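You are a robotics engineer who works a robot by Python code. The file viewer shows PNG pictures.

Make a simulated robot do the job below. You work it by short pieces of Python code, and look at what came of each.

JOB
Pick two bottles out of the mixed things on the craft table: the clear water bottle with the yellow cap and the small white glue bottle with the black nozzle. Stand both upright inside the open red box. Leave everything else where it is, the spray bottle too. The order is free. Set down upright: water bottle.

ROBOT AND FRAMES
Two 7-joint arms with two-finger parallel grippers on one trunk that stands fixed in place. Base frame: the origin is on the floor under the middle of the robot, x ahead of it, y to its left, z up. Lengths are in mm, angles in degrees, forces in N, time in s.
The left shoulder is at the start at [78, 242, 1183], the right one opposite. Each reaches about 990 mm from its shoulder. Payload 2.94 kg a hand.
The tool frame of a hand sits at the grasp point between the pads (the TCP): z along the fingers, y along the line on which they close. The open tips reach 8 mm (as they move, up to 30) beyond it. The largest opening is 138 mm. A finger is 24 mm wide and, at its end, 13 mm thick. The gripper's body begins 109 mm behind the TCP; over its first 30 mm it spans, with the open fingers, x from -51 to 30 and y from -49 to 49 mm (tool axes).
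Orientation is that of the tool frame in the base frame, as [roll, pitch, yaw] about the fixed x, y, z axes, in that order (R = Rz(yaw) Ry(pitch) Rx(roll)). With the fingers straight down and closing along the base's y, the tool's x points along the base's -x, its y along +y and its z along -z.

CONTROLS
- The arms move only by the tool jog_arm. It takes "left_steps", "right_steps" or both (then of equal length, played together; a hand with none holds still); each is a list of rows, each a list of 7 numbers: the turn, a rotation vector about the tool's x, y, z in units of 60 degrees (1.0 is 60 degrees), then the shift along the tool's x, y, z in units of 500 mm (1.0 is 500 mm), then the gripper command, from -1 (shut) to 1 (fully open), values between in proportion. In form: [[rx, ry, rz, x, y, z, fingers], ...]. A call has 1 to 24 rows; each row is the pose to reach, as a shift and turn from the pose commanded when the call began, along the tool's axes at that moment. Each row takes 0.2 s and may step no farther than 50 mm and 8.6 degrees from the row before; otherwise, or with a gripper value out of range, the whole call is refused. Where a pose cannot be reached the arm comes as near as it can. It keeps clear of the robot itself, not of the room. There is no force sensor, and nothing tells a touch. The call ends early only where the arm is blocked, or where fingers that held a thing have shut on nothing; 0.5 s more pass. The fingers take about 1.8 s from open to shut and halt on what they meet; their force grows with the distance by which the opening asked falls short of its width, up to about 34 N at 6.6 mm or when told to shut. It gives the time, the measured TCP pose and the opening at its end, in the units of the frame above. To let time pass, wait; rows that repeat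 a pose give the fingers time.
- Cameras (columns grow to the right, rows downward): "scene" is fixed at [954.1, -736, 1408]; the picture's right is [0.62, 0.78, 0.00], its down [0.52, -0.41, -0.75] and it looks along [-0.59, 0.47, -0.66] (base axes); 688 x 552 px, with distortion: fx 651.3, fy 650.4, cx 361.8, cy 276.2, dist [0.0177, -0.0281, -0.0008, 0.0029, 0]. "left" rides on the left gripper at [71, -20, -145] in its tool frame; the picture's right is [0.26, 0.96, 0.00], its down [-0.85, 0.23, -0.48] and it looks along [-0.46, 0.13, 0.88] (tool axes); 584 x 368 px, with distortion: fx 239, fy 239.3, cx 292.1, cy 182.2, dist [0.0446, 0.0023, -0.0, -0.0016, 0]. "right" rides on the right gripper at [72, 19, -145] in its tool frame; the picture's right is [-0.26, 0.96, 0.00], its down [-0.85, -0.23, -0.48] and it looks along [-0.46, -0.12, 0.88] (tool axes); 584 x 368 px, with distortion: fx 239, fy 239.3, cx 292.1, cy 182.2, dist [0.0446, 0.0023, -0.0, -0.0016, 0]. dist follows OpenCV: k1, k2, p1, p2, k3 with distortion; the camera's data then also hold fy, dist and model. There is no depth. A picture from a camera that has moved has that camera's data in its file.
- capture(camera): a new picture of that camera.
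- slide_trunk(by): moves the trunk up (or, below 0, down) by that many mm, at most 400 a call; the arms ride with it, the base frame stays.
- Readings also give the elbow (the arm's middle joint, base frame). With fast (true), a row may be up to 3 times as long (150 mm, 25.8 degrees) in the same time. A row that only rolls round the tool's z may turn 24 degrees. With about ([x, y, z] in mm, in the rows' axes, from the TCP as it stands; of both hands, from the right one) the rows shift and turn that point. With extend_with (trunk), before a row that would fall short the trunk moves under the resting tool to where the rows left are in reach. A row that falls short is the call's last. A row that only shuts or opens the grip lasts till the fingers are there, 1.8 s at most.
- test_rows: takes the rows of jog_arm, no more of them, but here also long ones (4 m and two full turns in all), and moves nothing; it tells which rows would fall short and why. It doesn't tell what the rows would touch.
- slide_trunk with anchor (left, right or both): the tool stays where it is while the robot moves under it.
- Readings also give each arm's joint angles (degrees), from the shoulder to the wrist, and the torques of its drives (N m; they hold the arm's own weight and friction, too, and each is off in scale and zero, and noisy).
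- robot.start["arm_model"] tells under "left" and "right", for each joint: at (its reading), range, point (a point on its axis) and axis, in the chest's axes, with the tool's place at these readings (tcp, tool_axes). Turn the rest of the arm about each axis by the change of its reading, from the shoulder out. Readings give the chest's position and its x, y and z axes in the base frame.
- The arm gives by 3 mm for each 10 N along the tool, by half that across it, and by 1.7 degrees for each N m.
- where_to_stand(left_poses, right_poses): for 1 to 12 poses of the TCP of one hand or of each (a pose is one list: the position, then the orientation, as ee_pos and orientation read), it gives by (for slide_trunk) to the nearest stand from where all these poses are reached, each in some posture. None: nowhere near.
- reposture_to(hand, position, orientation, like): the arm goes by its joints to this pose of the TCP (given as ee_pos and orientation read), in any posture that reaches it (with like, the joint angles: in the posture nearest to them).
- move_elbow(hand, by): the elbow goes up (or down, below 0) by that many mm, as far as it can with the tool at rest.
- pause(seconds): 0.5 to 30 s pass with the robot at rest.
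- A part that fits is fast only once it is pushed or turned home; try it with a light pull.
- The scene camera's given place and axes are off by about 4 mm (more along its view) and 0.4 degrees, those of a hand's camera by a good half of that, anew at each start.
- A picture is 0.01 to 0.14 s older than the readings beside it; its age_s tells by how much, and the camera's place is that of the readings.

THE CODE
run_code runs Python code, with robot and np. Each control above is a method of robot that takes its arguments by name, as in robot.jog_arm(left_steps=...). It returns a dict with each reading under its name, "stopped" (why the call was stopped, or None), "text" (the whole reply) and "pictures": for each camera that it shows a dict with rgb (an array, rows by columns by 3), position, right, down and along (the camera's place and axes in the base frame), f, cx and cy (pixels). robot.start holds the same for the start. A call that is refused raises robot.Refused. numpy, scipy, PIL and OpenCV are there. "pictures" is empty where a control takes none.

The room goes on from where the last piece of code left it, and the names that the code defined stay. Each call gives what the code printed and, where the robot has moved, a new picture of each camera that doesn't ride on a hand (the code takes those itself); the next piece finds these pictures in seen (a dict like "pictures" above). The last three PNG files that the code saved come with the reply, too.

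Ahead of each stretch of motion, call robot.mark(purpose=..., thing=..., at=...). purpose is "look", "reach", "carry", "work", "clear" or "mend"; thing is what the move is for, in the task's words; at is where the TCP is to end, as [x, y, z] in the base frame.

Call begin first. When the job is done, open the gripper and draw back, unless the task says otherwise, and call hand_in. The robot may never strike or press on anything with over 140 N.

Request:
begin()

```text
The code runs in /workdir/runs/start0.
clock: 0.0
left_ee_pos: [428.0, -68.9, 1044.8]
left_orientation: [179.9, 0.0, -180.0]
left_opening: 138.0
left_joint angles: [97.8, 29.0, -60.7, 96.0, -83.2, 102.2, -91.6]
left_joint torques: [24.51, 7.28, 9.33, -0.6, 1.05, -0.62, -0.14]
left_elbow: [447.6, 269.7, 1225.4]
right_ee_pos: [375.6, -494.0, 1084.1]
right_orientation: [180.0, -0.1, 180.0]
right_opening: 138.0
right_joint angles: [35.1, 132.9, -24.7, 126.2, 128.4, -76.4, 21.5]
right_joint torques: [7.36, 14.57, 7.94, -6.19, -1.11, 0.05, -0.03]
right_elbow: [25.6, -531.2, 1406.1]
trunk travel left (down, up): [-334.0, 400.0]
chest position: [34.0, -1.2, 1163.2]
chest axes: [[0.9954, -0.0002, -0.0959], [0.0002, 1.0, 0.0003], [0.0959, -0.0004, 0.9954]]
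at 0 s; pictures: scene
```

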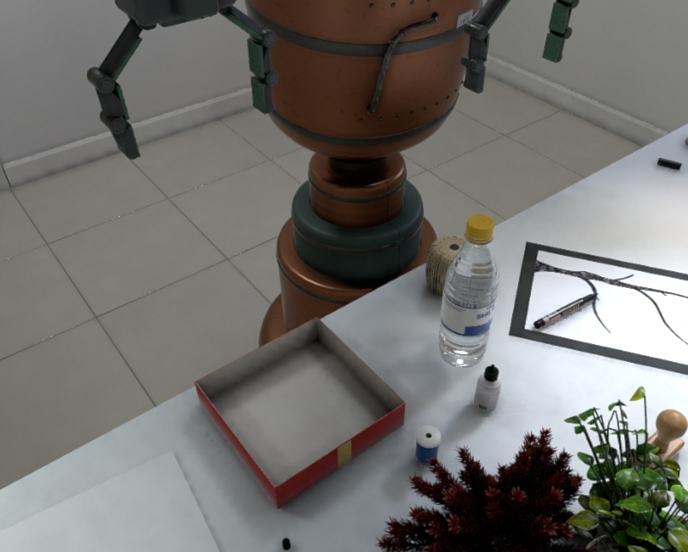

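```python
from PIL import Image
import cv2, json
print(robot.start.keys())
print(robot.start['arm_model'])
P={}
for c in ['scene','left','right']:
    r=robot.capture(camera=c)
    p=r['pictures'][c]; P[c]=p
    print(c,{k:v for k,v in p.items() if k!='rgb'})
    im=Image.fromarray(p['rgb']); im=im.resize((im.width*2,im.height*2),Image.LANCZOS); im.save(f'{c}.png')
print(r['text'])
```

```text
dict_keys(['stopped', 'text', 'clock', 'left_ee_pos', 'left_orientation', 'left_opening', 'left_joint angles', 'left_joint torques', 'left_elbow', 'right_ee_pos', 'right_orientation', 'right_opening', 'right_joint angles', 'right_joint torques', 'right_elbow', 'trunk travel left (down, up)', 'chest position', 'chest axes', 'pictures', 'arm_model'])
{'left': {'at': [97.79, 28.95, -60.68, 95.97, -83.16, 102.25, -91.61], 'range': [[-66.0, 170.0], [-23.0, 147.0], [-147.0, 147.0], [2.0, 144.0], [-164.0, 164.0], [-115.0, 115.0], [-172.0, 172.0]], 'point': [[19.7, 175.3, 0.1], [41.3, 242.0, 23.7], [150.2, 259.4, 44.8], [407.9, 269.6, 101.3], [439.7, 163.3, 131.6], [376.5, -68.2, 175.6], [381.7, -68.2, 120.9]], 'axis': [[0.0001, -0.9554, -0.2952], [-0.1358, -0.2925, 0.9466], [-0.9699, -0.1556, -0.1873], [0.2174, -0.207, -0.9539], [-0.0081, 0.9768, -0.2139], [0.995, 0.0291, 0.0955], [-0.0956, 0.0, 0.9954]], 'slides': [False, False, False, False, False, False, False], 'tcp': [401.0, -68.2, -80.2], 'tool_axes': [[-0.9954, -0.001, -0.0956], [-0.001, 1.0, -0.0001], [0.0956, 0.0, -0.9954]]}, 'right': {'at': [35.13, 132.94, -24.74, 126.16, 128.41, -76.35, 21.53], 'range': [[-66.0, 170.0], [-23.0, 147.0], [-147.0, 147.0], [2.0, 144.0], [-164.0, 164.0], [-115.0, 115.0], [-172.0, 172.0]], 'point': [[19.7, -174.5, 0.2], [32.2, -247.3, 4.0], [4.1, -332.1, 72.1], [-31.0, -533.6, 239.0], [82.5, -515.5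, 243.0], [323.2, -492.7, 210.4], [328.5, -492.7, 155.6]], 'axis': [[-0.0001, -0.9552, 0.2958], [-0.8177, -0.1702, -0.5499], [-0.2502, -0.7552, 0.6058], [-0.1286, 0.6461, 0.7523], [0.9224, 0.3565, -0.1485], [0.3652, -0.9302, 0.0355], [0.0957, -0.0004, -0.9954]], 'slides': [False, False, False, False, False, False, False], 'tcp': [347.8, -492.8, -45.4], 'tool_axes': [[-0.9954, 0.0, -0.0957], [0.0, 1.0, -0.0004], [0.0957, -0.0004, -0.9954]]}}
scene {'position': array([ 954.1, -736. , 1408. ]), 'right': array([0.6231, 0.7821, 0.    ]), 'down': array([ 0.5183, -0.4129, -0.749 ]), 'along': array([-0.5858,  0.4667, -0.6626]), 'f': 651.3, 'cx': 361.8, 'cy': 276.2, 'fy': 650.4, 'dist': array([ 0.0177, -0.0281, -0.0008,  0.0029,  0.    ]), 'model': 'radial', 'age_s': 0.108}
left {'position': array([ 355. ,  -88.5, 1190.7]), 'right': array([-2.623e-01,  9.650e-01,  4.000e-04]), 'down': array([0.8492, 0.2306, 0.4751]), 'along': array([ 0.4583,  0.1249, -0.88  ]), 'f': 239.0, 'cx': 292.1, 'cy': 182.2, 'fy': 239.3, 'dist': array([ 0.0446,  0.0023, -0.    , -0.0016,  0.    ]), 'model': 'radial', 'age_s': 0.094}
right {'position': array([ 306.5, -473.8, 1229.4]), 'right': array([0.2633, 0.9647, 0.0016]), 'down': array([ 0.8478, -0.2321,  0.4768]), 'along': array([ 0.4603, -0.1242, -0.879 ]), 'f': 239.0, 'cx': 292.1, 'cy': 182.2, 'fy': 239.3, 'dist': array([ 0.0446,  0.0023, -0.    , -0.0016,  0.    ]), 'model': 'radial', 'age_s': 0.099}
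taken
at 0 s; pictures: scene.png, left.png, right.png
```

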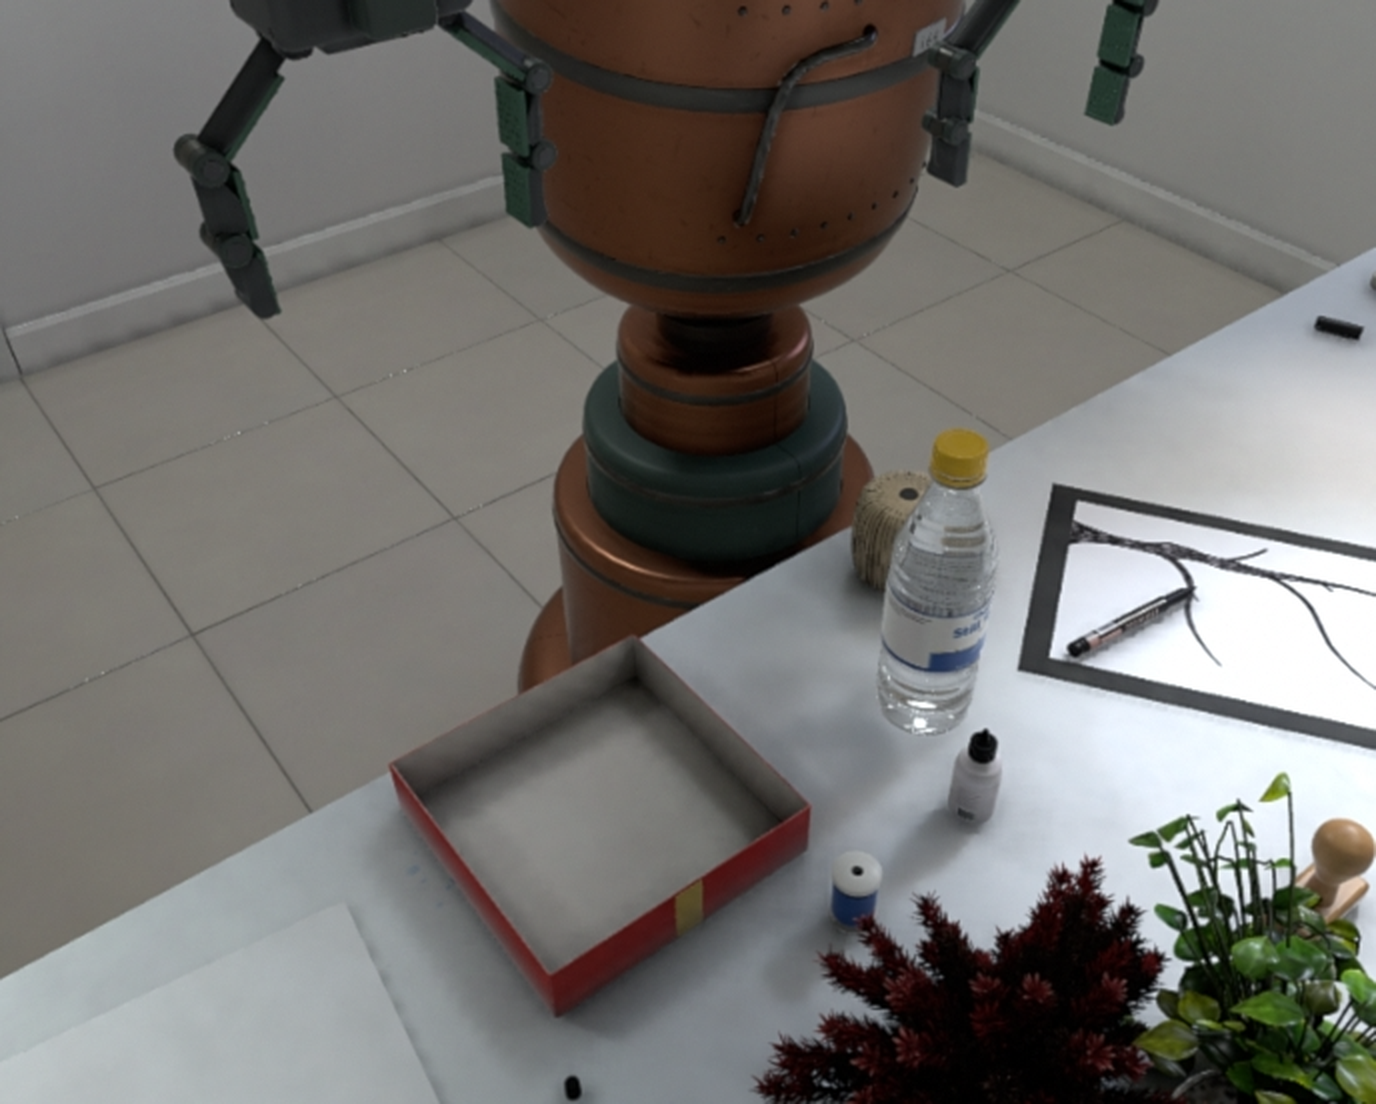

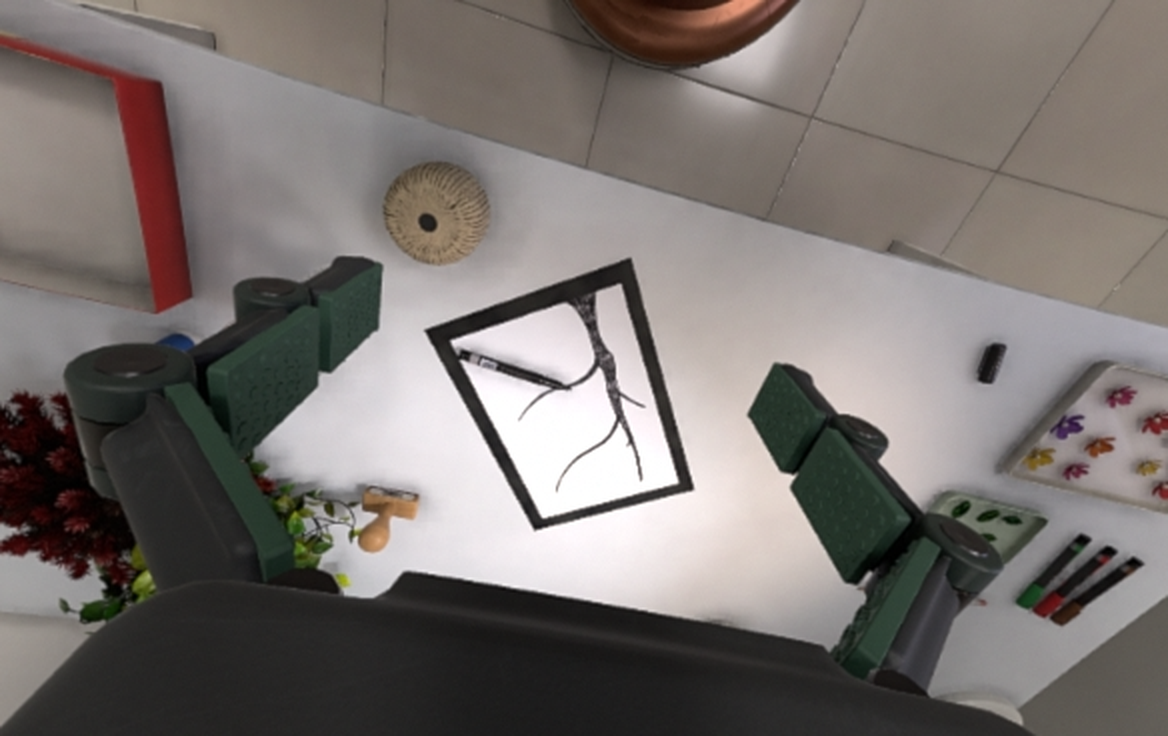

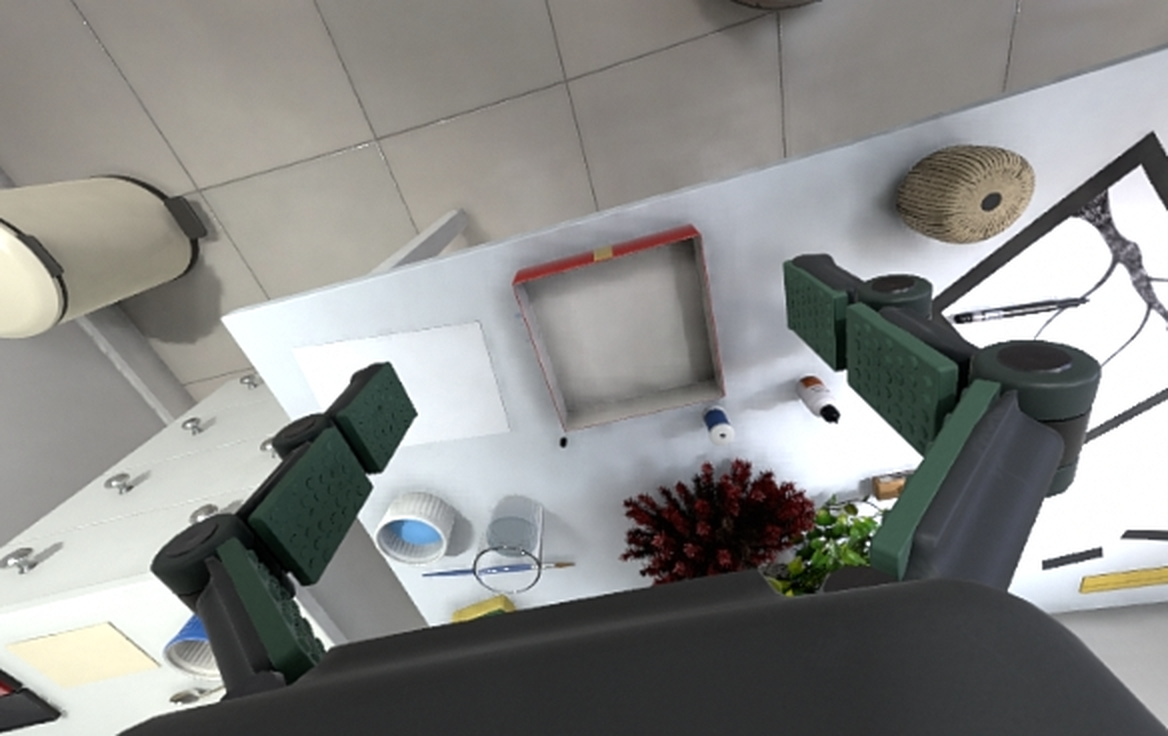

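```python
from scipy.spatial.transform import Rotation as Rot
def K(p): return np.array([[p['f'],0,p['cx']],[0,p['fy'],p['cy']],[0,0,1.]])
def ray(p,u,v):
    x=cv2.undistortPoints(np.array([[[u,v]]],float),K(p),np.array(p['dist']))[0,0]
    d=p['right']*x[0]+p['down']*x[1]+p['along']; return np.array(p['position'],float),d/np.linalg.norm(d)
def onz(p,u,v,z):
    o,d=ray(p,u,v); return o+d*(z-o[2])/d[2]
def proj(p,X):
    X=np.atleast_2d(np.array(X,float))-p['position']
    c=np.stack([X@p['right'],X@p['down'],X@p['along']],1)
    return cv2.projectPoints(c,np.zeros(3),np.zeros(3),K(p),np.array(p['dist']))[0][:,0]
def tri(*obs):
    A=np.zeros((3,3));b=np.zeros(3);rs=[]
    for p,u,v in obs:
        o,d=ray(p,u,v);M=np.eye(3)-np.outer(d,d);A+=M;b+=M@o;rs.append((o,M))
    X=np.linalg.solve(A,b); return X.round(1),[round(float(np.linalg.norm(M@(X-o))),1) for o,M in rs]
def crop(p,x0,y0,x1,y1,s,name,pts=None,gam=1.0,grid=10):
    a=p['rgb'][y0:y1,x0:x1]
    a=(255*(a/255.)**gam).astype(np.uint8)
    a=cv2.resize(a,None,fx=s,fy=s,interpolation=cv2.INTER_CUBIC).copy()
    for x in range((x0//grid+1)*grid,x1,grid):
        X=int((x-x0+.5)*s); cv2.line(a,(X,0),(X,8),(255,255,0),1); cv2.putText(a,str(x),(X-12,20),0,.38,(255,255,0),1)
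    for y in range((y0//grid+1)*grid,y1,grid):
        Y=int((y-y0+.5)*s); cv2.line(a,(0,Y),(8,Y),(255,255,0),1); cv2.putText(a,str(y),(10,Y+4),0,.38,(255,255,0),1)
    if pts is not None:
        for u,v in pts: cv2.circle(a,(int((u-x0+.5)*s),int((v-y0+.5)*s)),2,(0,255,0),-1)
    Image.fromarray(a).save(name)
P0=dict(P)
crop(P['scene'],400,200,540,480,5,'a.png')
crop(P['right'],240,95,440,240,7,'b.png')
crop(P['scene'],180,300,420,520,5,'c.png')
```

```text
at 0 s; pictures: a.png, b.png, c.png
```

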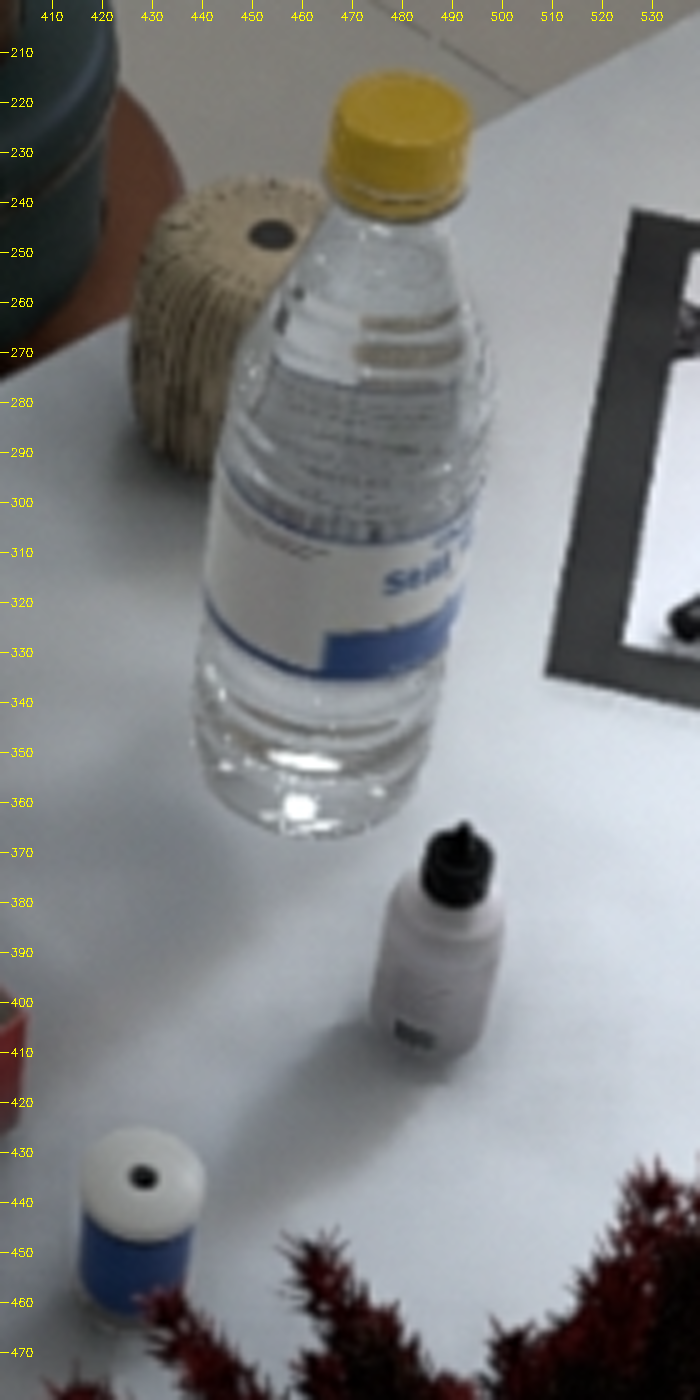

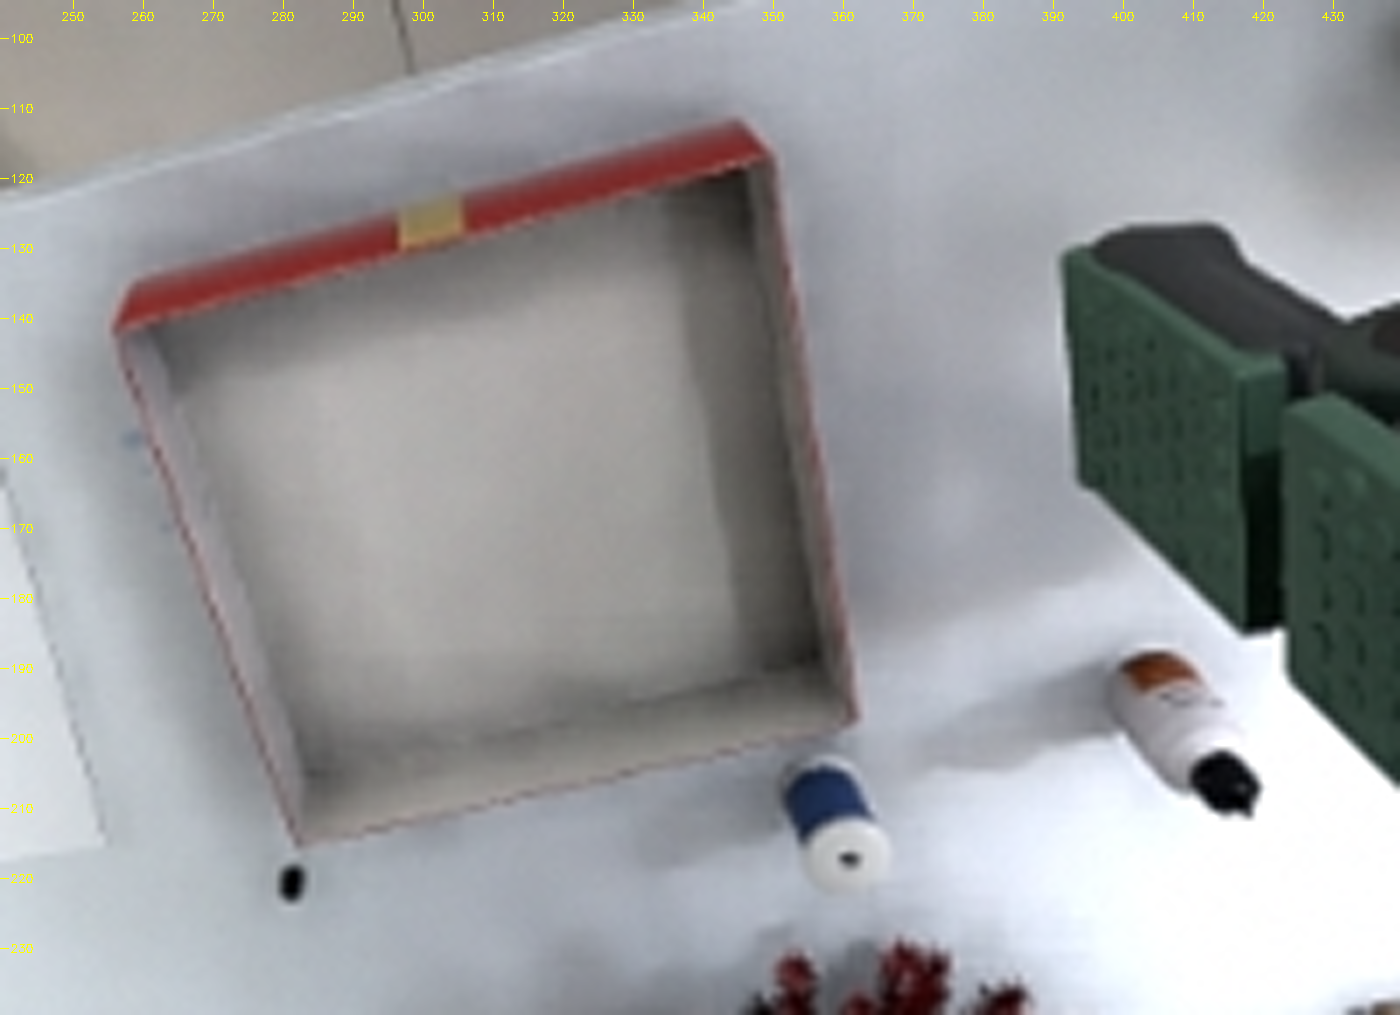

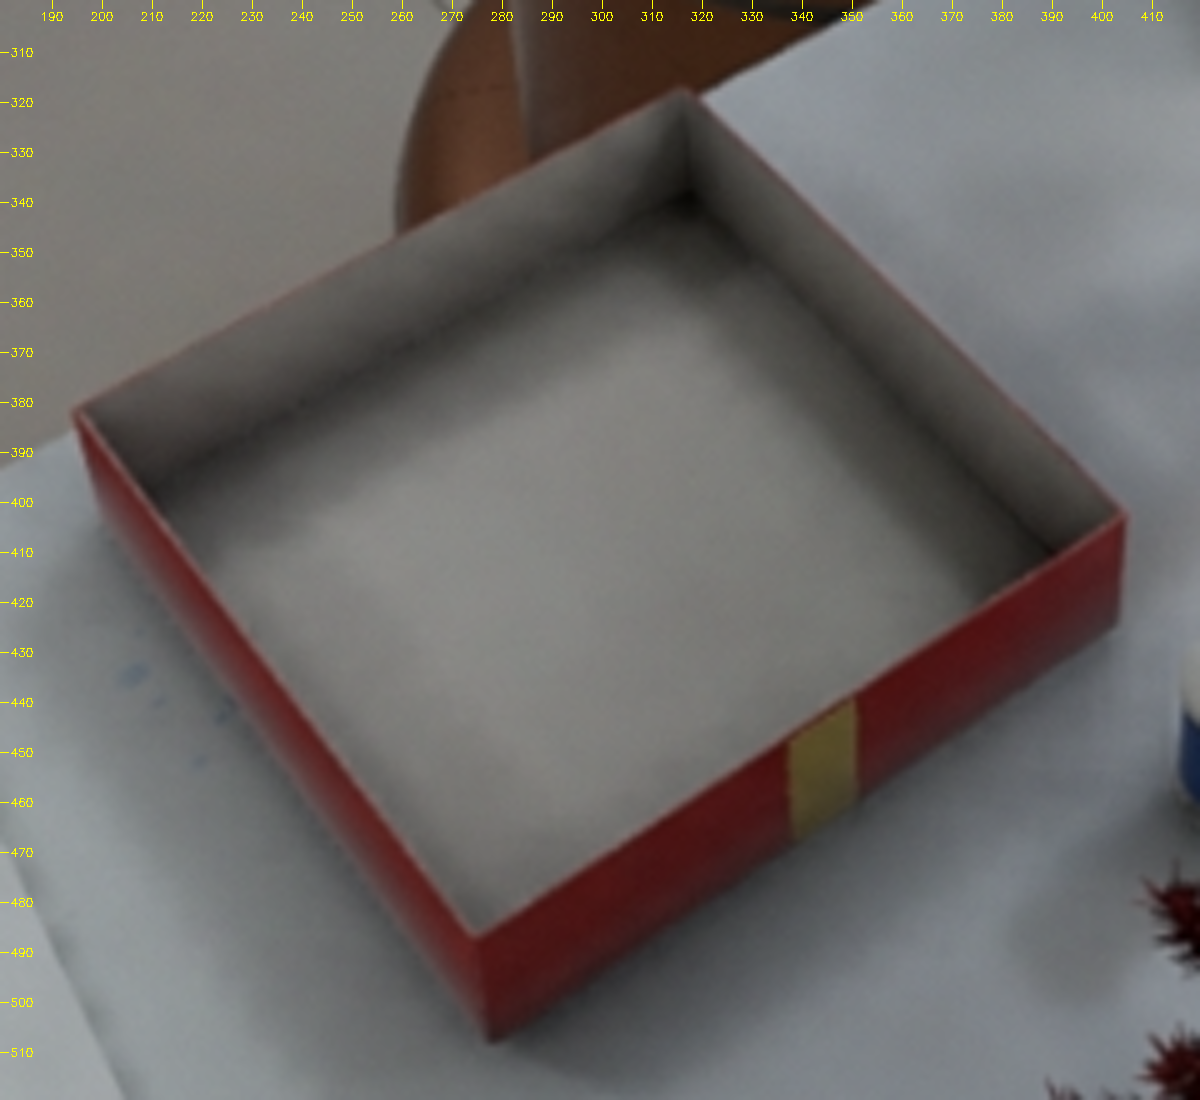

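```python
S,Rc,L=P0['scene'],P0['right'],P0['left']
sc=lambda X,Y:(S,180+X/5-.5,300+Y/5-.5)
sa=lambda X,Y:(S,400+X/5-.5,200+Y/5-.5)
rb=lambda X,Y:(Rc,240+X/7-.5,95+Y/7-.5)
h=lambda p,X,Y:(p,X/2-.5,Y/2-.5)
print('box near-right',tri(sc(74,411),rb(114,329)))
print('box near-left',tri(sc(683,88),rb(774,154)),tri(sc(683,88),rb(774,154),h(L,114,77)))
print('box far-left',tri(sc(1128,515),rb(858,720)),tri(sc(1128,515),rb(858,720),h(L,157,313)))
print('box far-right',tri(sc(476,940),rb(299,847)))
print('box far-left bottom',tri(sc(1118,622),h(L,191,296)))
print('box near-left bottom',tri(rb(741,119),h(L,162,82)))
print('spool',tri(sa(143,1177),rb(850,859)))
print('glue tip',tri(sa(464,824),rb(1251,814)))
print('twine',tri(sa(272,235),h(Rc,991,202),h(L,428,222)),tri(sa(272,235),h(Rc,991,202)),tri(sa(272,235),h(L,428,222)))
print('pic corner',tri(sa(633,208),h(Rc,1153,131),h(L,631,258)),tri(sa(545,676),h(L,425,330)))
print('black cap',tri(h(S,572,1086),rb(292,883)))
print('pen cap',tri(h(S,1339,327),h(L,992,363)))
for z in [750,755,760,765]:
    print(z,'bottle base',onz(*sa(308,745),z),'glue base',onz(*sa(428,1020),z), 'box fr bottom',onz(*sc(490,1045),z))
for z in [940,950,960,970,980]:
    print(z,'cap',onz(*sa(403,110),z))
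```

```text
box near-right (array([ 432.9, -579.6,  790.5]), [0.3, 0.3])
box near-left (array([ 433.8, -399.2,  789.4]), [0.5, 0.5]) (array([ 432.8, -400.2,  791. ]), [1.7, 1.4, 2.5])
box far-left (array([ 613.6, -399.6,  788.2]), [0.1, 0.1]) (array([ 612.5, -401.1,  790. ]), [2.0, 1.2, 2.6])
box far-right (array([ 612.7, -580.3,  790.4]), [0.5, 0.5])
box far-left bottom (array([ 612.7, -402.9,  748.6]), [2.4, 2.4])
box near-left bottom (array([ 431.9, -399.9,  753.1]), [0.6, 0.6])
spool (array([ 664.4, -409.7,  790. ]), [0.5, 0.5])
glue tip (array([ 653.3, -299.2,  820.6]), [0.6, 0.6])
twine (array([ 463.4, -179.7,  819.9]), [3.0, 0.8, 3.4]) (array([ 464.5, -176.8,  817.7]), [0.4, 0.4]) (array([ 463.4, -180. ,  819.3]), [3.2, 3.2])
pic corner (array([466.7, -10.9, 748. ]), [3.3, 1.7, 4.0]) (array([ 591.2, -190.2,  747.3]), [2.5, 2.5])
black cap (array([ 652.6, -596.3,  753.6]), [0.8, 0.8])
pen cap (array([477. , 383.4, 744.3]), [3.6, 3.6])
750 bottle base [ 571.68156795 -259.68218166  750.        ] glue base [ 655.65045772 -301.95384991  750.        ] box fr bottom [ 613.36643121 -581.91815379  750.        ]
755 bottle base [ 574.58748309 -263.30161797  755.        ] glue base [ 657.91831139 -305.25207293  755.        ] box fr bottom [ 615.95559207 -583.08898849  755.        ]
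760 bottle base [ 577.49339822 -266.92105428  760.        ] glue base [ 660.18616505 -308.55029596  760.        ] box fr bottom [ 618.54475293 -584.25982318  760.        ]
765 bottle base [ 580.39931336 -270.54049059  765.        ] glue base [ 662.45401872 -311.84851898  765.        ] box fr bottom [ 621.13391378 -585.43065788  765.        ]
940 cap [ 551.1415816  -234.20616549  940.        ]
950 cap [ 559.75180421 -244.92825597  950.        ]
960 cap [ 568.36202683 -255.65034645  960.        ]
970 cap [ 576.97224944 -266.37243693  970.        ]
980 cap [ 585.58247206 -277.09452741  980.        ]
at 0 s; pictures: none, as the robot has not moved
```

```python
def ring(c,r,z,n=40):
    t=np.linspace(0,2*np.pi,n,endpoint=False); return np.stack([c[0]+r*np.cos(t),c[1]+r*np.sin(t),np.full(n,z)],1)
W=(572,-260); G=(654,-300)
pts=np.vstack([ring(W,r,z) for r,z in [(15.5,964),(16.5,945),(32,880),(32,810),(30,755)]]+[ring(G,r,z,24) for r,z in [(15,752),(15,790),(8,812)]])
crop(S,420,200,520,430,6,'a.png',proj(S,pts))
crop(S,370,370,688,552,4,'b.png',gam=0.7,grid=20)
a=Rc['rgb'][215:305,300:470]; b=L['rgb'][185:320,0:220]
a=cv2.resize(a,None,fx=7,fy=7,interpolation=cv2.INTER_CUBIC); b=cv2.resize(b,None,fx=5,fy=5,interpolation=cv2.INTER_CUBIC)
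c=np.zeros((a.shape[0]+b.shape[0],1190,3),np.uint8); c[:a.shape[0],:a.shape[1]]=a; c[a.shape[0]:,:b.shape[1]]=b
Image.fromarray(c).save('c.png')
```

```text
at 0 s; pictures: a.png, b.png, c.png
```

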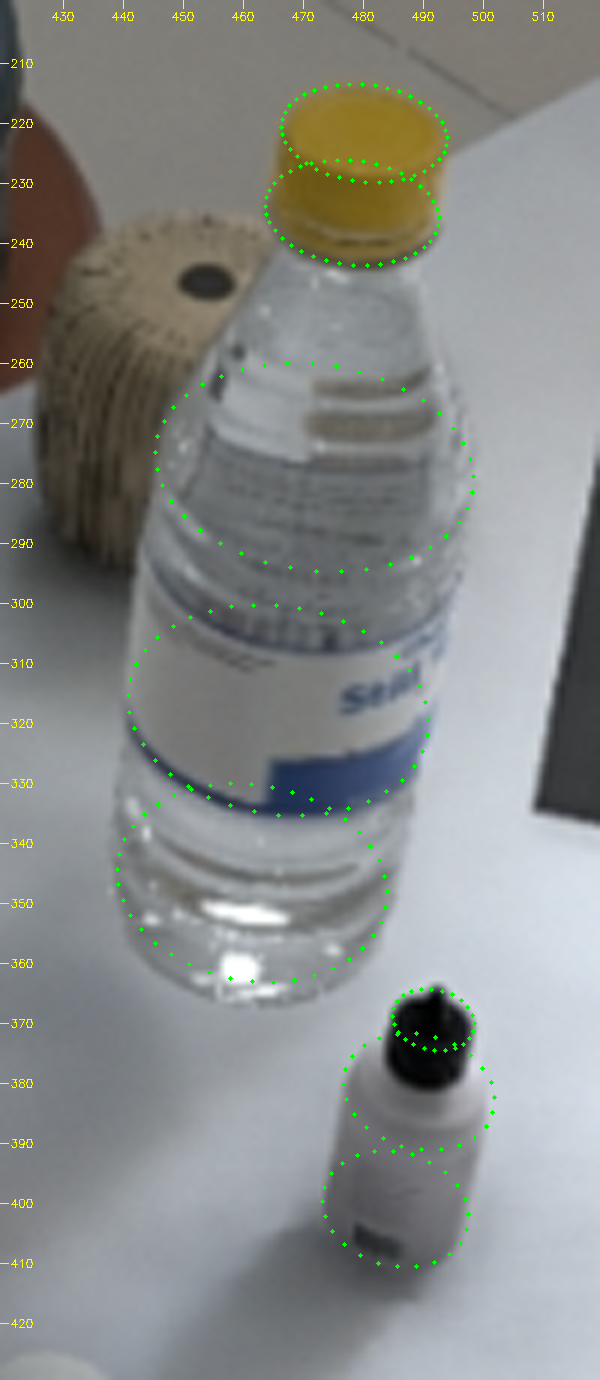

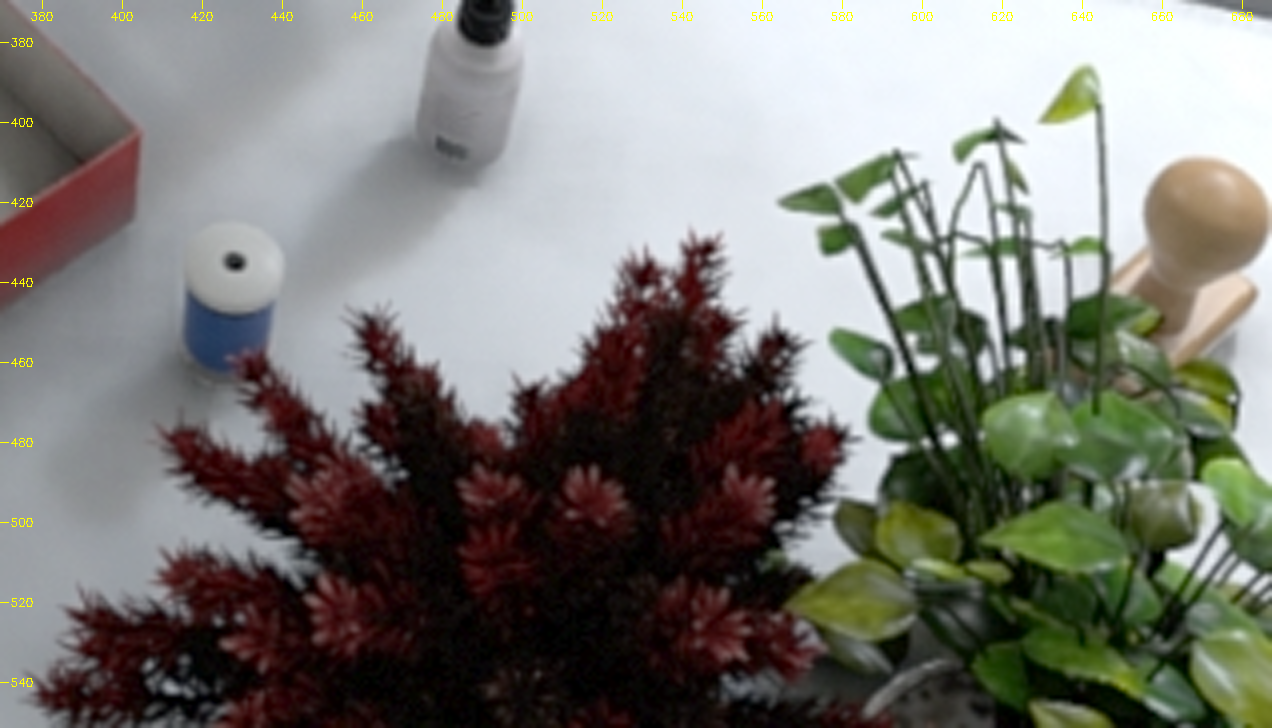

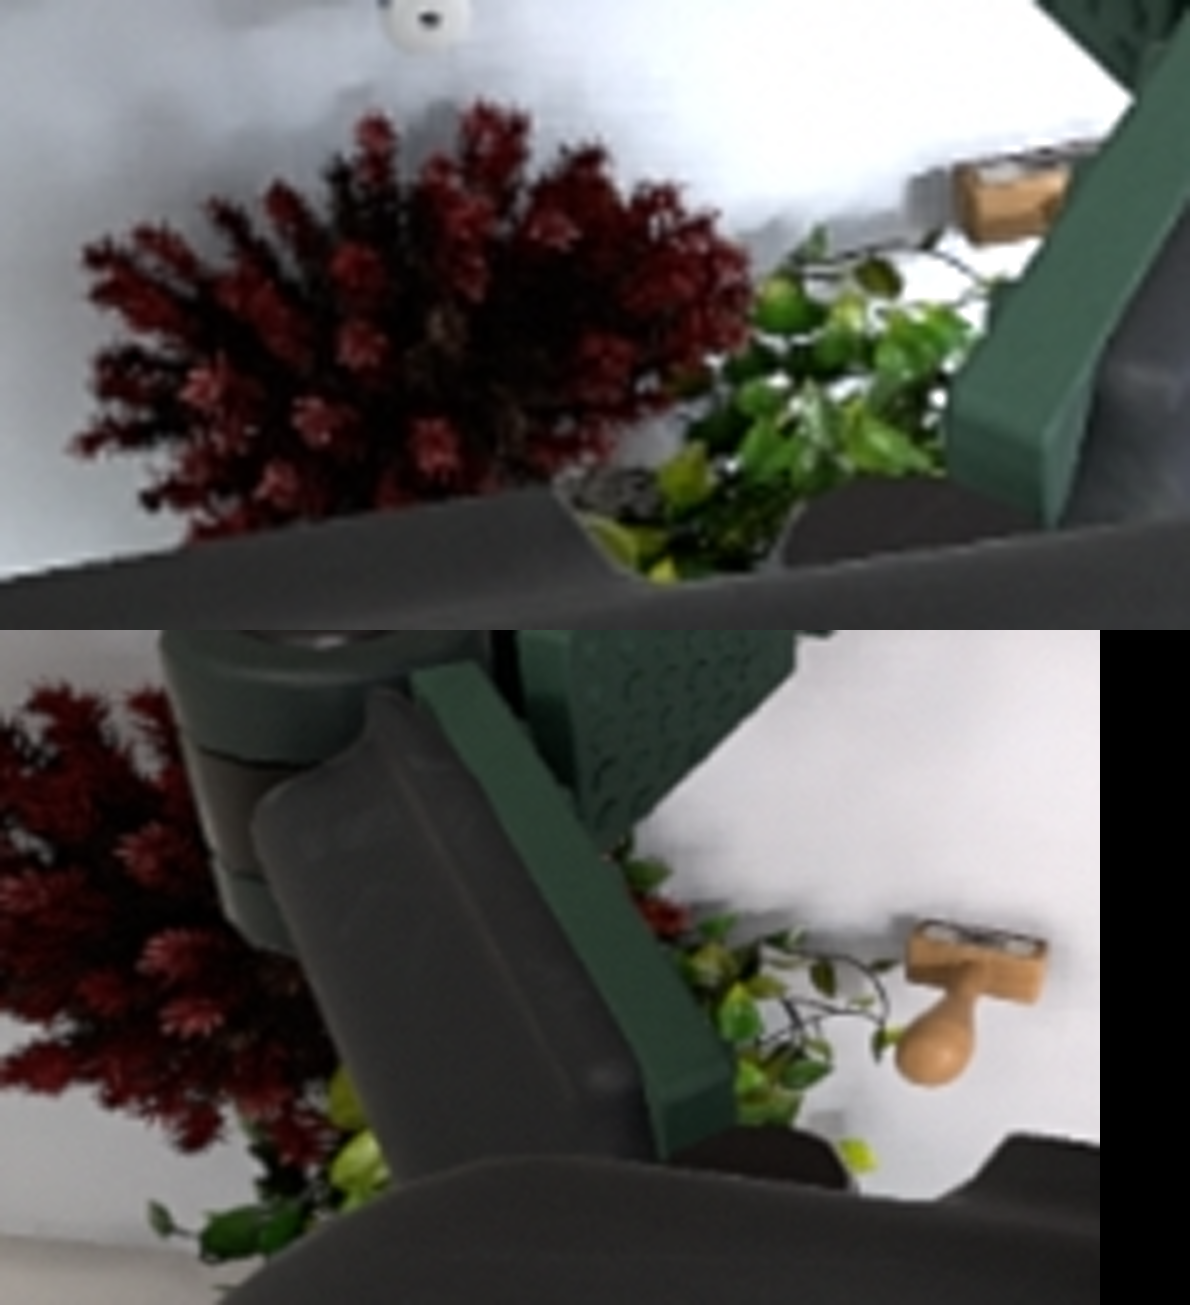

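```python
sb=lambda X,Y:(S,370+X/4-.5,370+Y/4-.5)
rc=lambda X,Y:(Rc,300+X/7-.5,215+Y/7-.5)
for s_ in [(175,440),(250,365),(370,320),(640,265),(705,245),(785,205)]:
    print(s_,[(r_,tri(sb(*s_),rc(*r_))) for r_ in [(280,190),(375,120),(480,110),(515,120),(590,155),(660,190),(710,220),(818,235)] if tri(sb(*s_),rc(*r_))[1][0]<6])

def Rof(o): return Rot.from_euler('xyz',o,degrees=True)
DOWN=Rof([180,0,180])
cmd={'p':np.array(robot.start['right_ee_pos'],float),'R':Rof(robot.start['right_orientation']),'w':138.}
def gcmd(w): return float(np.clip(w/69.-1,-1,1))
def path(way,blend=40,vmax=42,acc=16,n=None):
    """rounded polyline from the commanded position, with eased speed; gives positions and fractions"""
    Wp=[cmd['p']]+[np.array(w,float) for w in way]; pts=[Wp[0]]
    for i in range(1,len(Wp)-1):
        a,b,c=Wp[i-1:i+2]; la,lc=np.linalg.norm(b-a),np.linalg.norm(c-b)
        bl=blend[i-1] if hasattr(blend,'__len__') else blend
        p0=b+(a-b)/la*min(bl,la*(.5 if i>1 else .9)); p1=b+(c-b)/lc*min(bl,lc*(.5 if i<len(Wp)-2 else .9))
        pts+=[(1-t)**2*p0+2*t*(1-t)*b+t*t*p1 for t in np.linspace(0,1,20)]
    pts.append(Wp[-1]); pts=np.array(pts)
    s=np.r_[0,np.cumsum(np.linalg.norm(np.diff(pts,axis=0),axis=1))]; Ltot=s[-1]
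    prof=lambda n:np.array([min(vmax,acc*(k+.6),acc*(n-k-.4)) for k in range(n)])
    if n is None:
        n=1
        while prof(n).sum()<Ltot: n+=1
    f=np.cumsum(prof(n)); f/=f[-1]
    return np.stack([np.interp(f*Ltot,s,pts[:,k]) for k in range(3)],1),f
def mkrows(way,R=None,w=None,**kw):
    ps,f=path(way,**kw); R=R if R is not None else cmd['R']; w=cmd['w'] if w is None else w
    rv=(cmd['R'].inv()*R).as_rotvec(degrees=True)
    rows=[[*map(float,rv*fi/60),*map(float,cmd['R'].inv().apply(p-cmd['p'])/500),gcmd(w)] for p,fi in zip(ps,f)]
    return rows,{'p':ps[-1],'R':R,'w':w}
def show(r):
    print('stopped:',r['stopped'],'| t',r['clock'],'| pos',r['right_ee_pos'],r['right_orientation'],'open',r['right_opening'])
    print('  q',r['right_joint angles'],'tau',r['right_joint torques'],'elbow',r['right_elbow'],'left',r['left_ee_pos'])
def go(way,R=None,w=None,**kw):
    rows,new=mkrows(way,R,w,**kw); r=robot.jog_arm(right_steps=rows); cmd.update(new); show(r); return r
def grip(w):
    r=robot.jog_arm(right_steps=[[0,0,0,0,0,0,gcmd(w)]]); cmd['w']=w; show(r); return r
def test(way):
    rows=[[0,0,0,*map(float,cmd['R'].inv().apply(np.array(p)-cmd['p'])/500),gcmd(cmd['w'])] for p in way]
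    print(robot.test_rows(right_steps=rows)['text'])
test([(575,-264,1020),(575,-264,880),(575,-264,980),(485,-528,960),(485,-528,882),(485,-528,1020),(654,-300,900),(654,-300,795),(654,-300,880),(565,-460,880),(565,-460,797),(565,-460,1020)])
print(proj(S,[robot.start['right_ee_pos']]))
crop(S,70,0,300,180,5,'a.png',proj(S,[np.array(robot.start['right_ee_pos'])+[0,y,z] for y in(-69,69) for z in(-8,0,20,40,60)]),gam=.7)
```

```text
(175, 440) [((280, 190), (array([ 704.1, -469.2,  810.3]), [0.5, 0.5]))]
(250, 365) [((375, 120), (array([ 694.6, -433.4,  797.7]), [0.1, 0.1]))]
(370, 320) [((480, 110), (array([ 703.1, -397.9,  794.4]), [1.2, 1.2])), ((515, 120), (array([ 704.6, -393.1,  796.9]), [4.4, 4.4]))]
(640, 265) [((710, 220), (array([ 745.1, -338.6,  816.9]), [1.5, 1.5]))]
(705, 245) []
(785, 205) [((818, 235), (array([ 758.4, -302.6,  822.1]), [3.5, 3.5]))]
every row is in reach
[[194.61996533 122.66689216]]
at 0 s; pictures: scene, a.png
```

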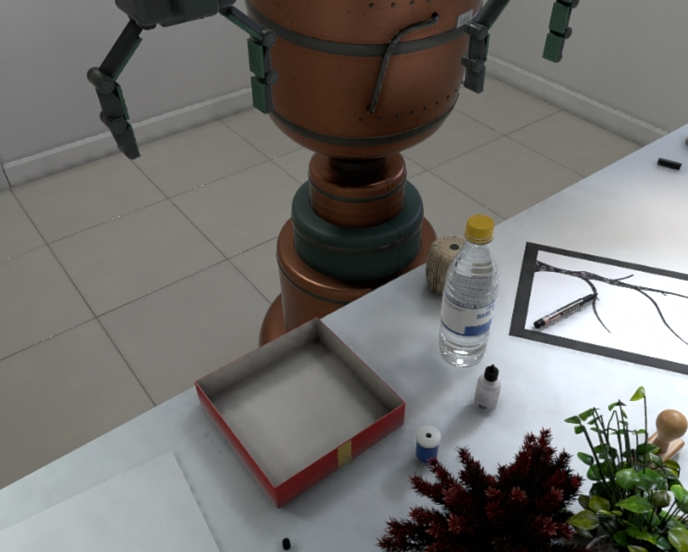

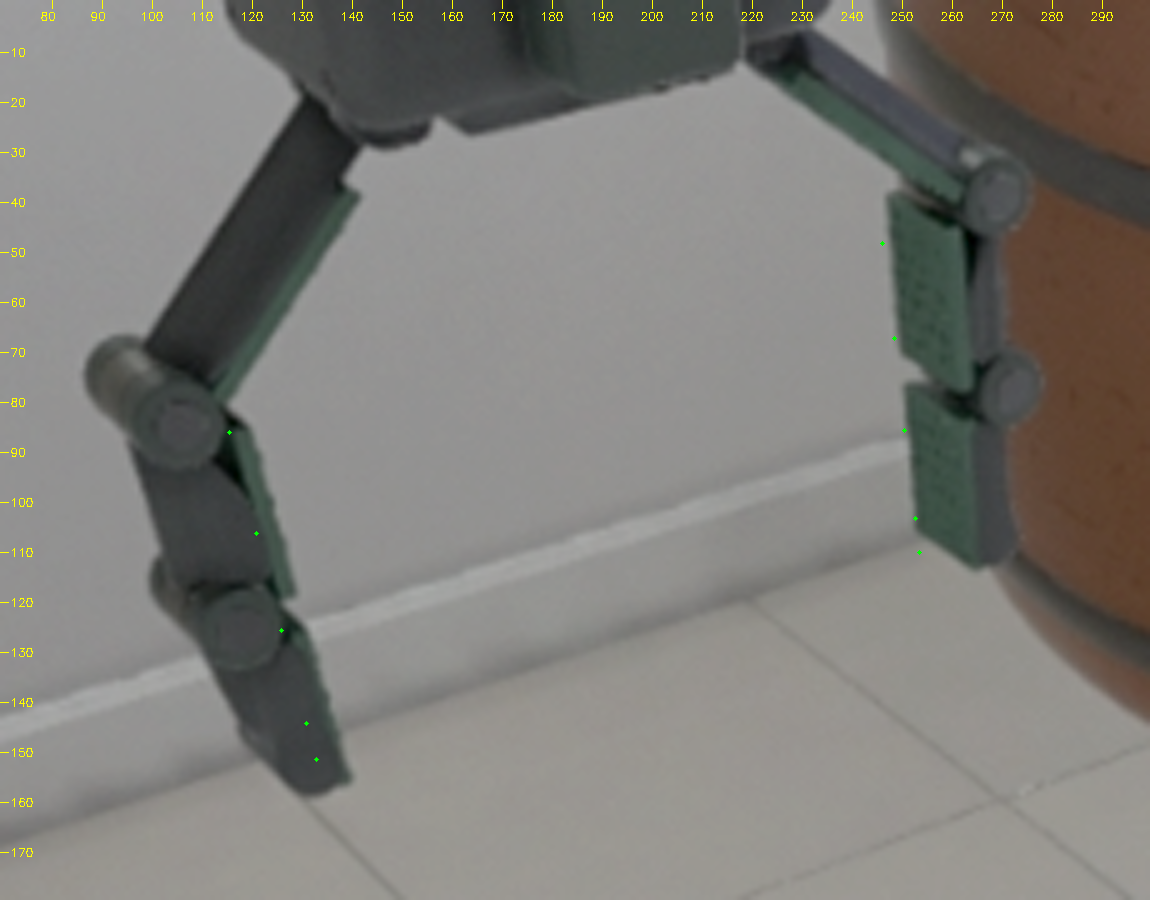

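```python
robot.mark(purpose='reach',thing='clear water bottle with the yellow cap',at=[575,-264,878])
r=go([(575,-264,1055),(575,-264,1010)],R=DOWN,w=100,blend=60)
def cap(c): return robot.capture(camera=c)['pictures'][c]
R1=cap('right'); S1=cap('scene'); L1=cap('left')
crop(R1,0,0,584,368,2,'a.png',grid=50)
crop(R1,200,60,400,240,6,'b.png',proj(R1,np.vstack([ring((575,-264),15.5,968),ring((575,-264),32,880)])))
```

```text
stopped: None | t 3.4 | pos [574.5, -263.7, 1011.9] [180.0, -0.2, 180.0] open 100.2
  q [-62.5, 146.8, 75.7, 103.2, 114.9, -76.3, 51.3] tau [19.81, -3.21, 9.47, -4.63, -1.24, 0.13, -0.07] elbow [289.2, -467.9, 1339.9] left [428.1, -68.8, 1045.2]
at 3 s; pictures: scene, a.png, b.png
```

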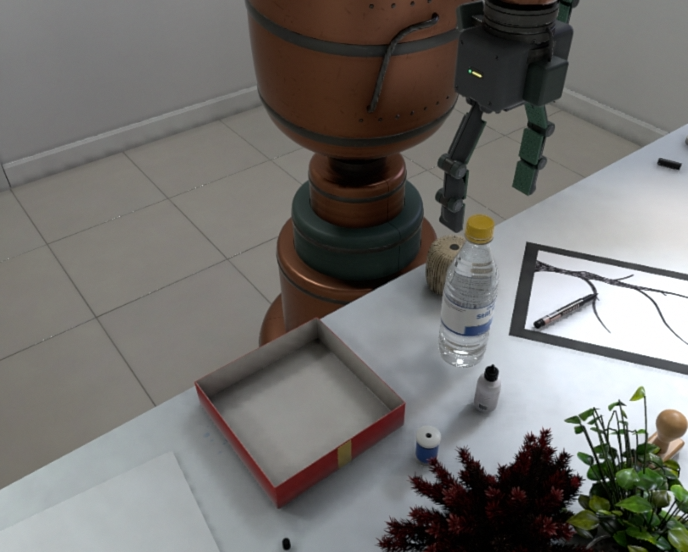

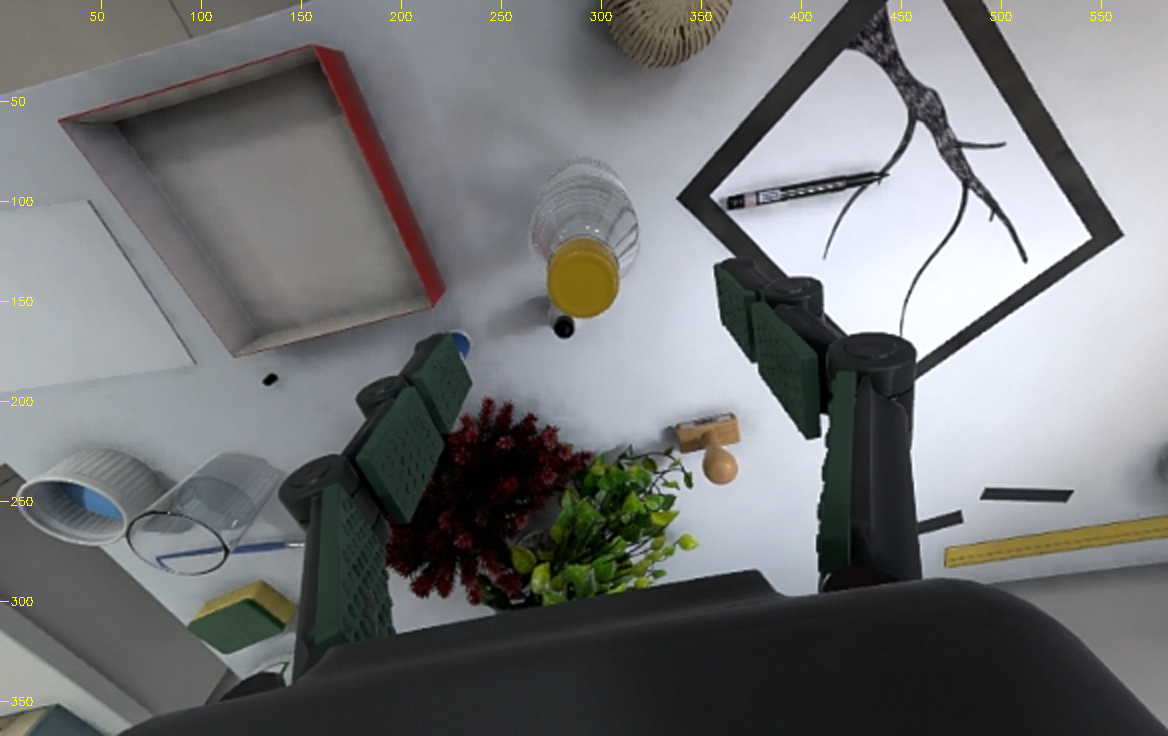

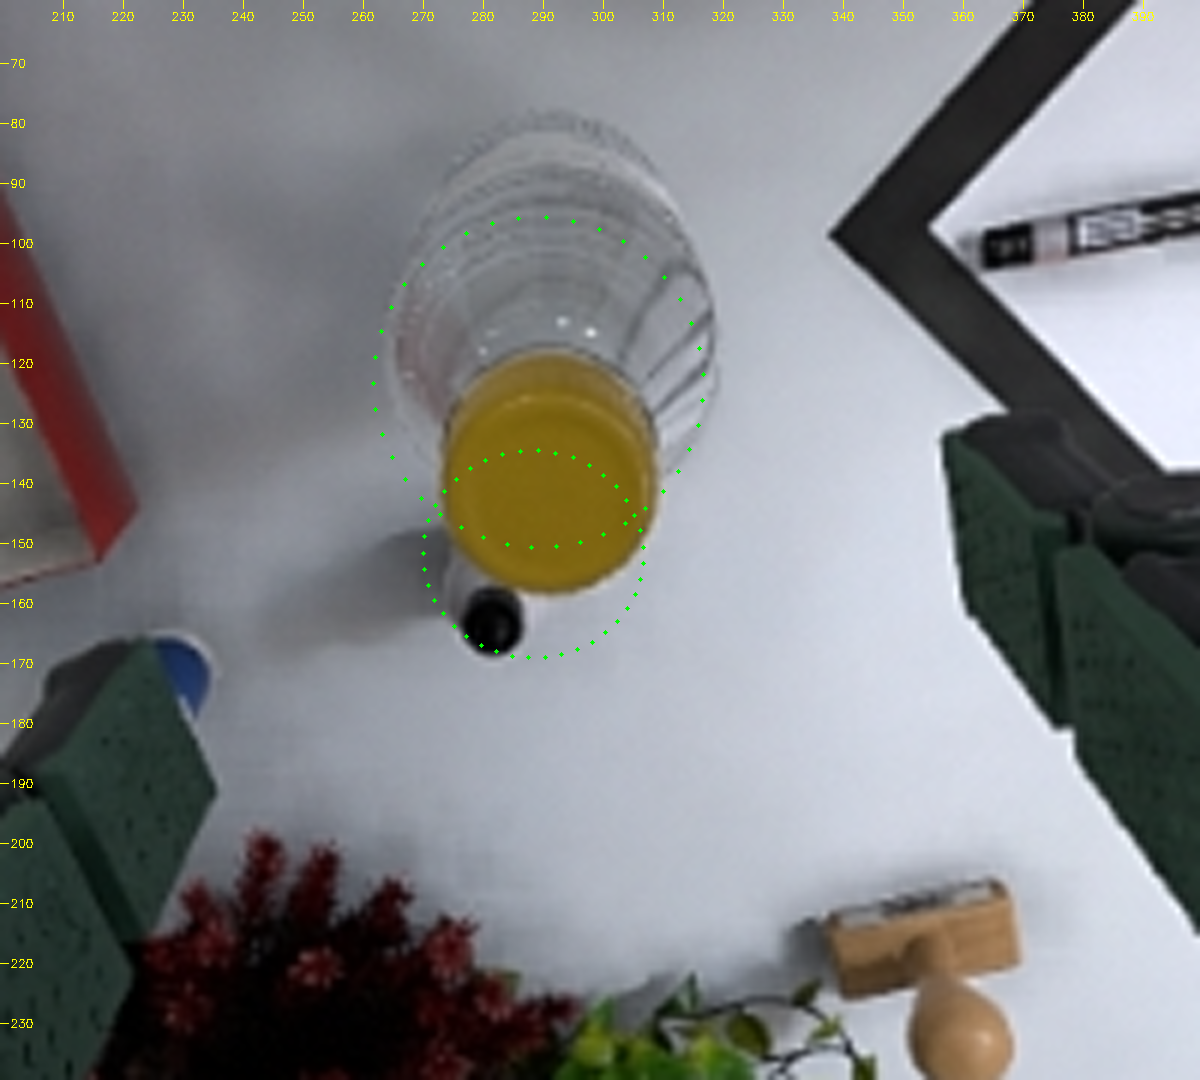

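```python
r1=lambda X,Y:(R1,200+X/6-.5,60+Y/6-.5)
print(R1['position'],R1['age_s'])
print('cap',tri(sa(403,110),r1(550,493)))
print('glue tip',tri(sa(464,824),r1(493,632)),tri(rb(1251,814),r1(493,632)))
print('pic corner',tri(sa(545,676),r1(828,235)))
print('box far-left',tri(sc(1128,515),r1(101,562)),tri(rb(858,720),r1(101,562)),'bottom',tri(sc(1118,622),r1(139,508)))
print('box near-left',tri(sc(683,88),h(R1,312,44)),'near-right',tri(sc(74,411),h(R1,58,121)),'far-right',tri(sc(476,940),h(R1,234,357)))
print('black cap',tri(h(S,572,1086),h(R1,270,379)))
X=tri(sa(403,110),r1(550,493))[0]
pts=np.vstack([ring(X,15,X[2]),ring(X,32,875),ring(X,32,760)])
crop(R1,220,60,360,190,7,'b.png',proj(R1,pts))
crop(S1,420,130,560,390,5,'a.png',proj(S1,np.vstack([pts,[[574.5+x,-263.7+y,1011.9-22] for x in(-12,12) for y in (-50,50)]])))
crop(L1,0,0,584,368,2,'c.png',grid=50)
test([(570,-260,1000),(570,-260,940),(570,-260,878),(570,-260,980),(485,-528,960),(485,-528,882),(485,-528,1020),(654,-300,900),(654,-300,795),(654,-300,880),(565,-460,880),(565,-460,797),(565,-460,1020)])
```

```text
[ 504.3 -241.9 1157.8] 0.101
cap (array([ 569.3, -258.9,  962. ]), [1.3, 1.3])
glue tip (array([ 649.8, -296.7,  815. ]), [1.1, 1.1]) (array([ 648.7, -298.2,  822.4]), [3.2, 3.2])
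pic corner (array([ 589.9, -185.7,  743.3]), [1.1, 1.1])
box far-left (array([ 612.8, -399.4,  787.3]), [0.3, 0.3]) (array([ 612.7, -399.4,  788.8]), [0.6, 0.6]) bottom (array([ 612.2, -399.6,  744.6]), [0.3, 0.3])
box near-left (array([ 431.3, -398.8,  787.3]), [0.7, 0.7]) near-right (array([ 431. , -579.1,  787.9]), [0.4, 0.4]) far-right (array([ 611.2, -579.7,  787.2]), [0.4, 0.4])
black cap (array([ 651.2, -595.9,  750. ]), [0.7, 0.7])
right hand would fall short: row 2, 3, 4, 8, 9, 10, 11, 12 (row 2: joint 1, 2 at its end (1 is at the shoulder); short by 31.0 mm and 0.0 degrees; another posture of the arm reaches the last pose; with extend_with the robot looks for a place from which the rows are in reach)
at 3 s; pictures: scene, b.png, a.png, c.png
```

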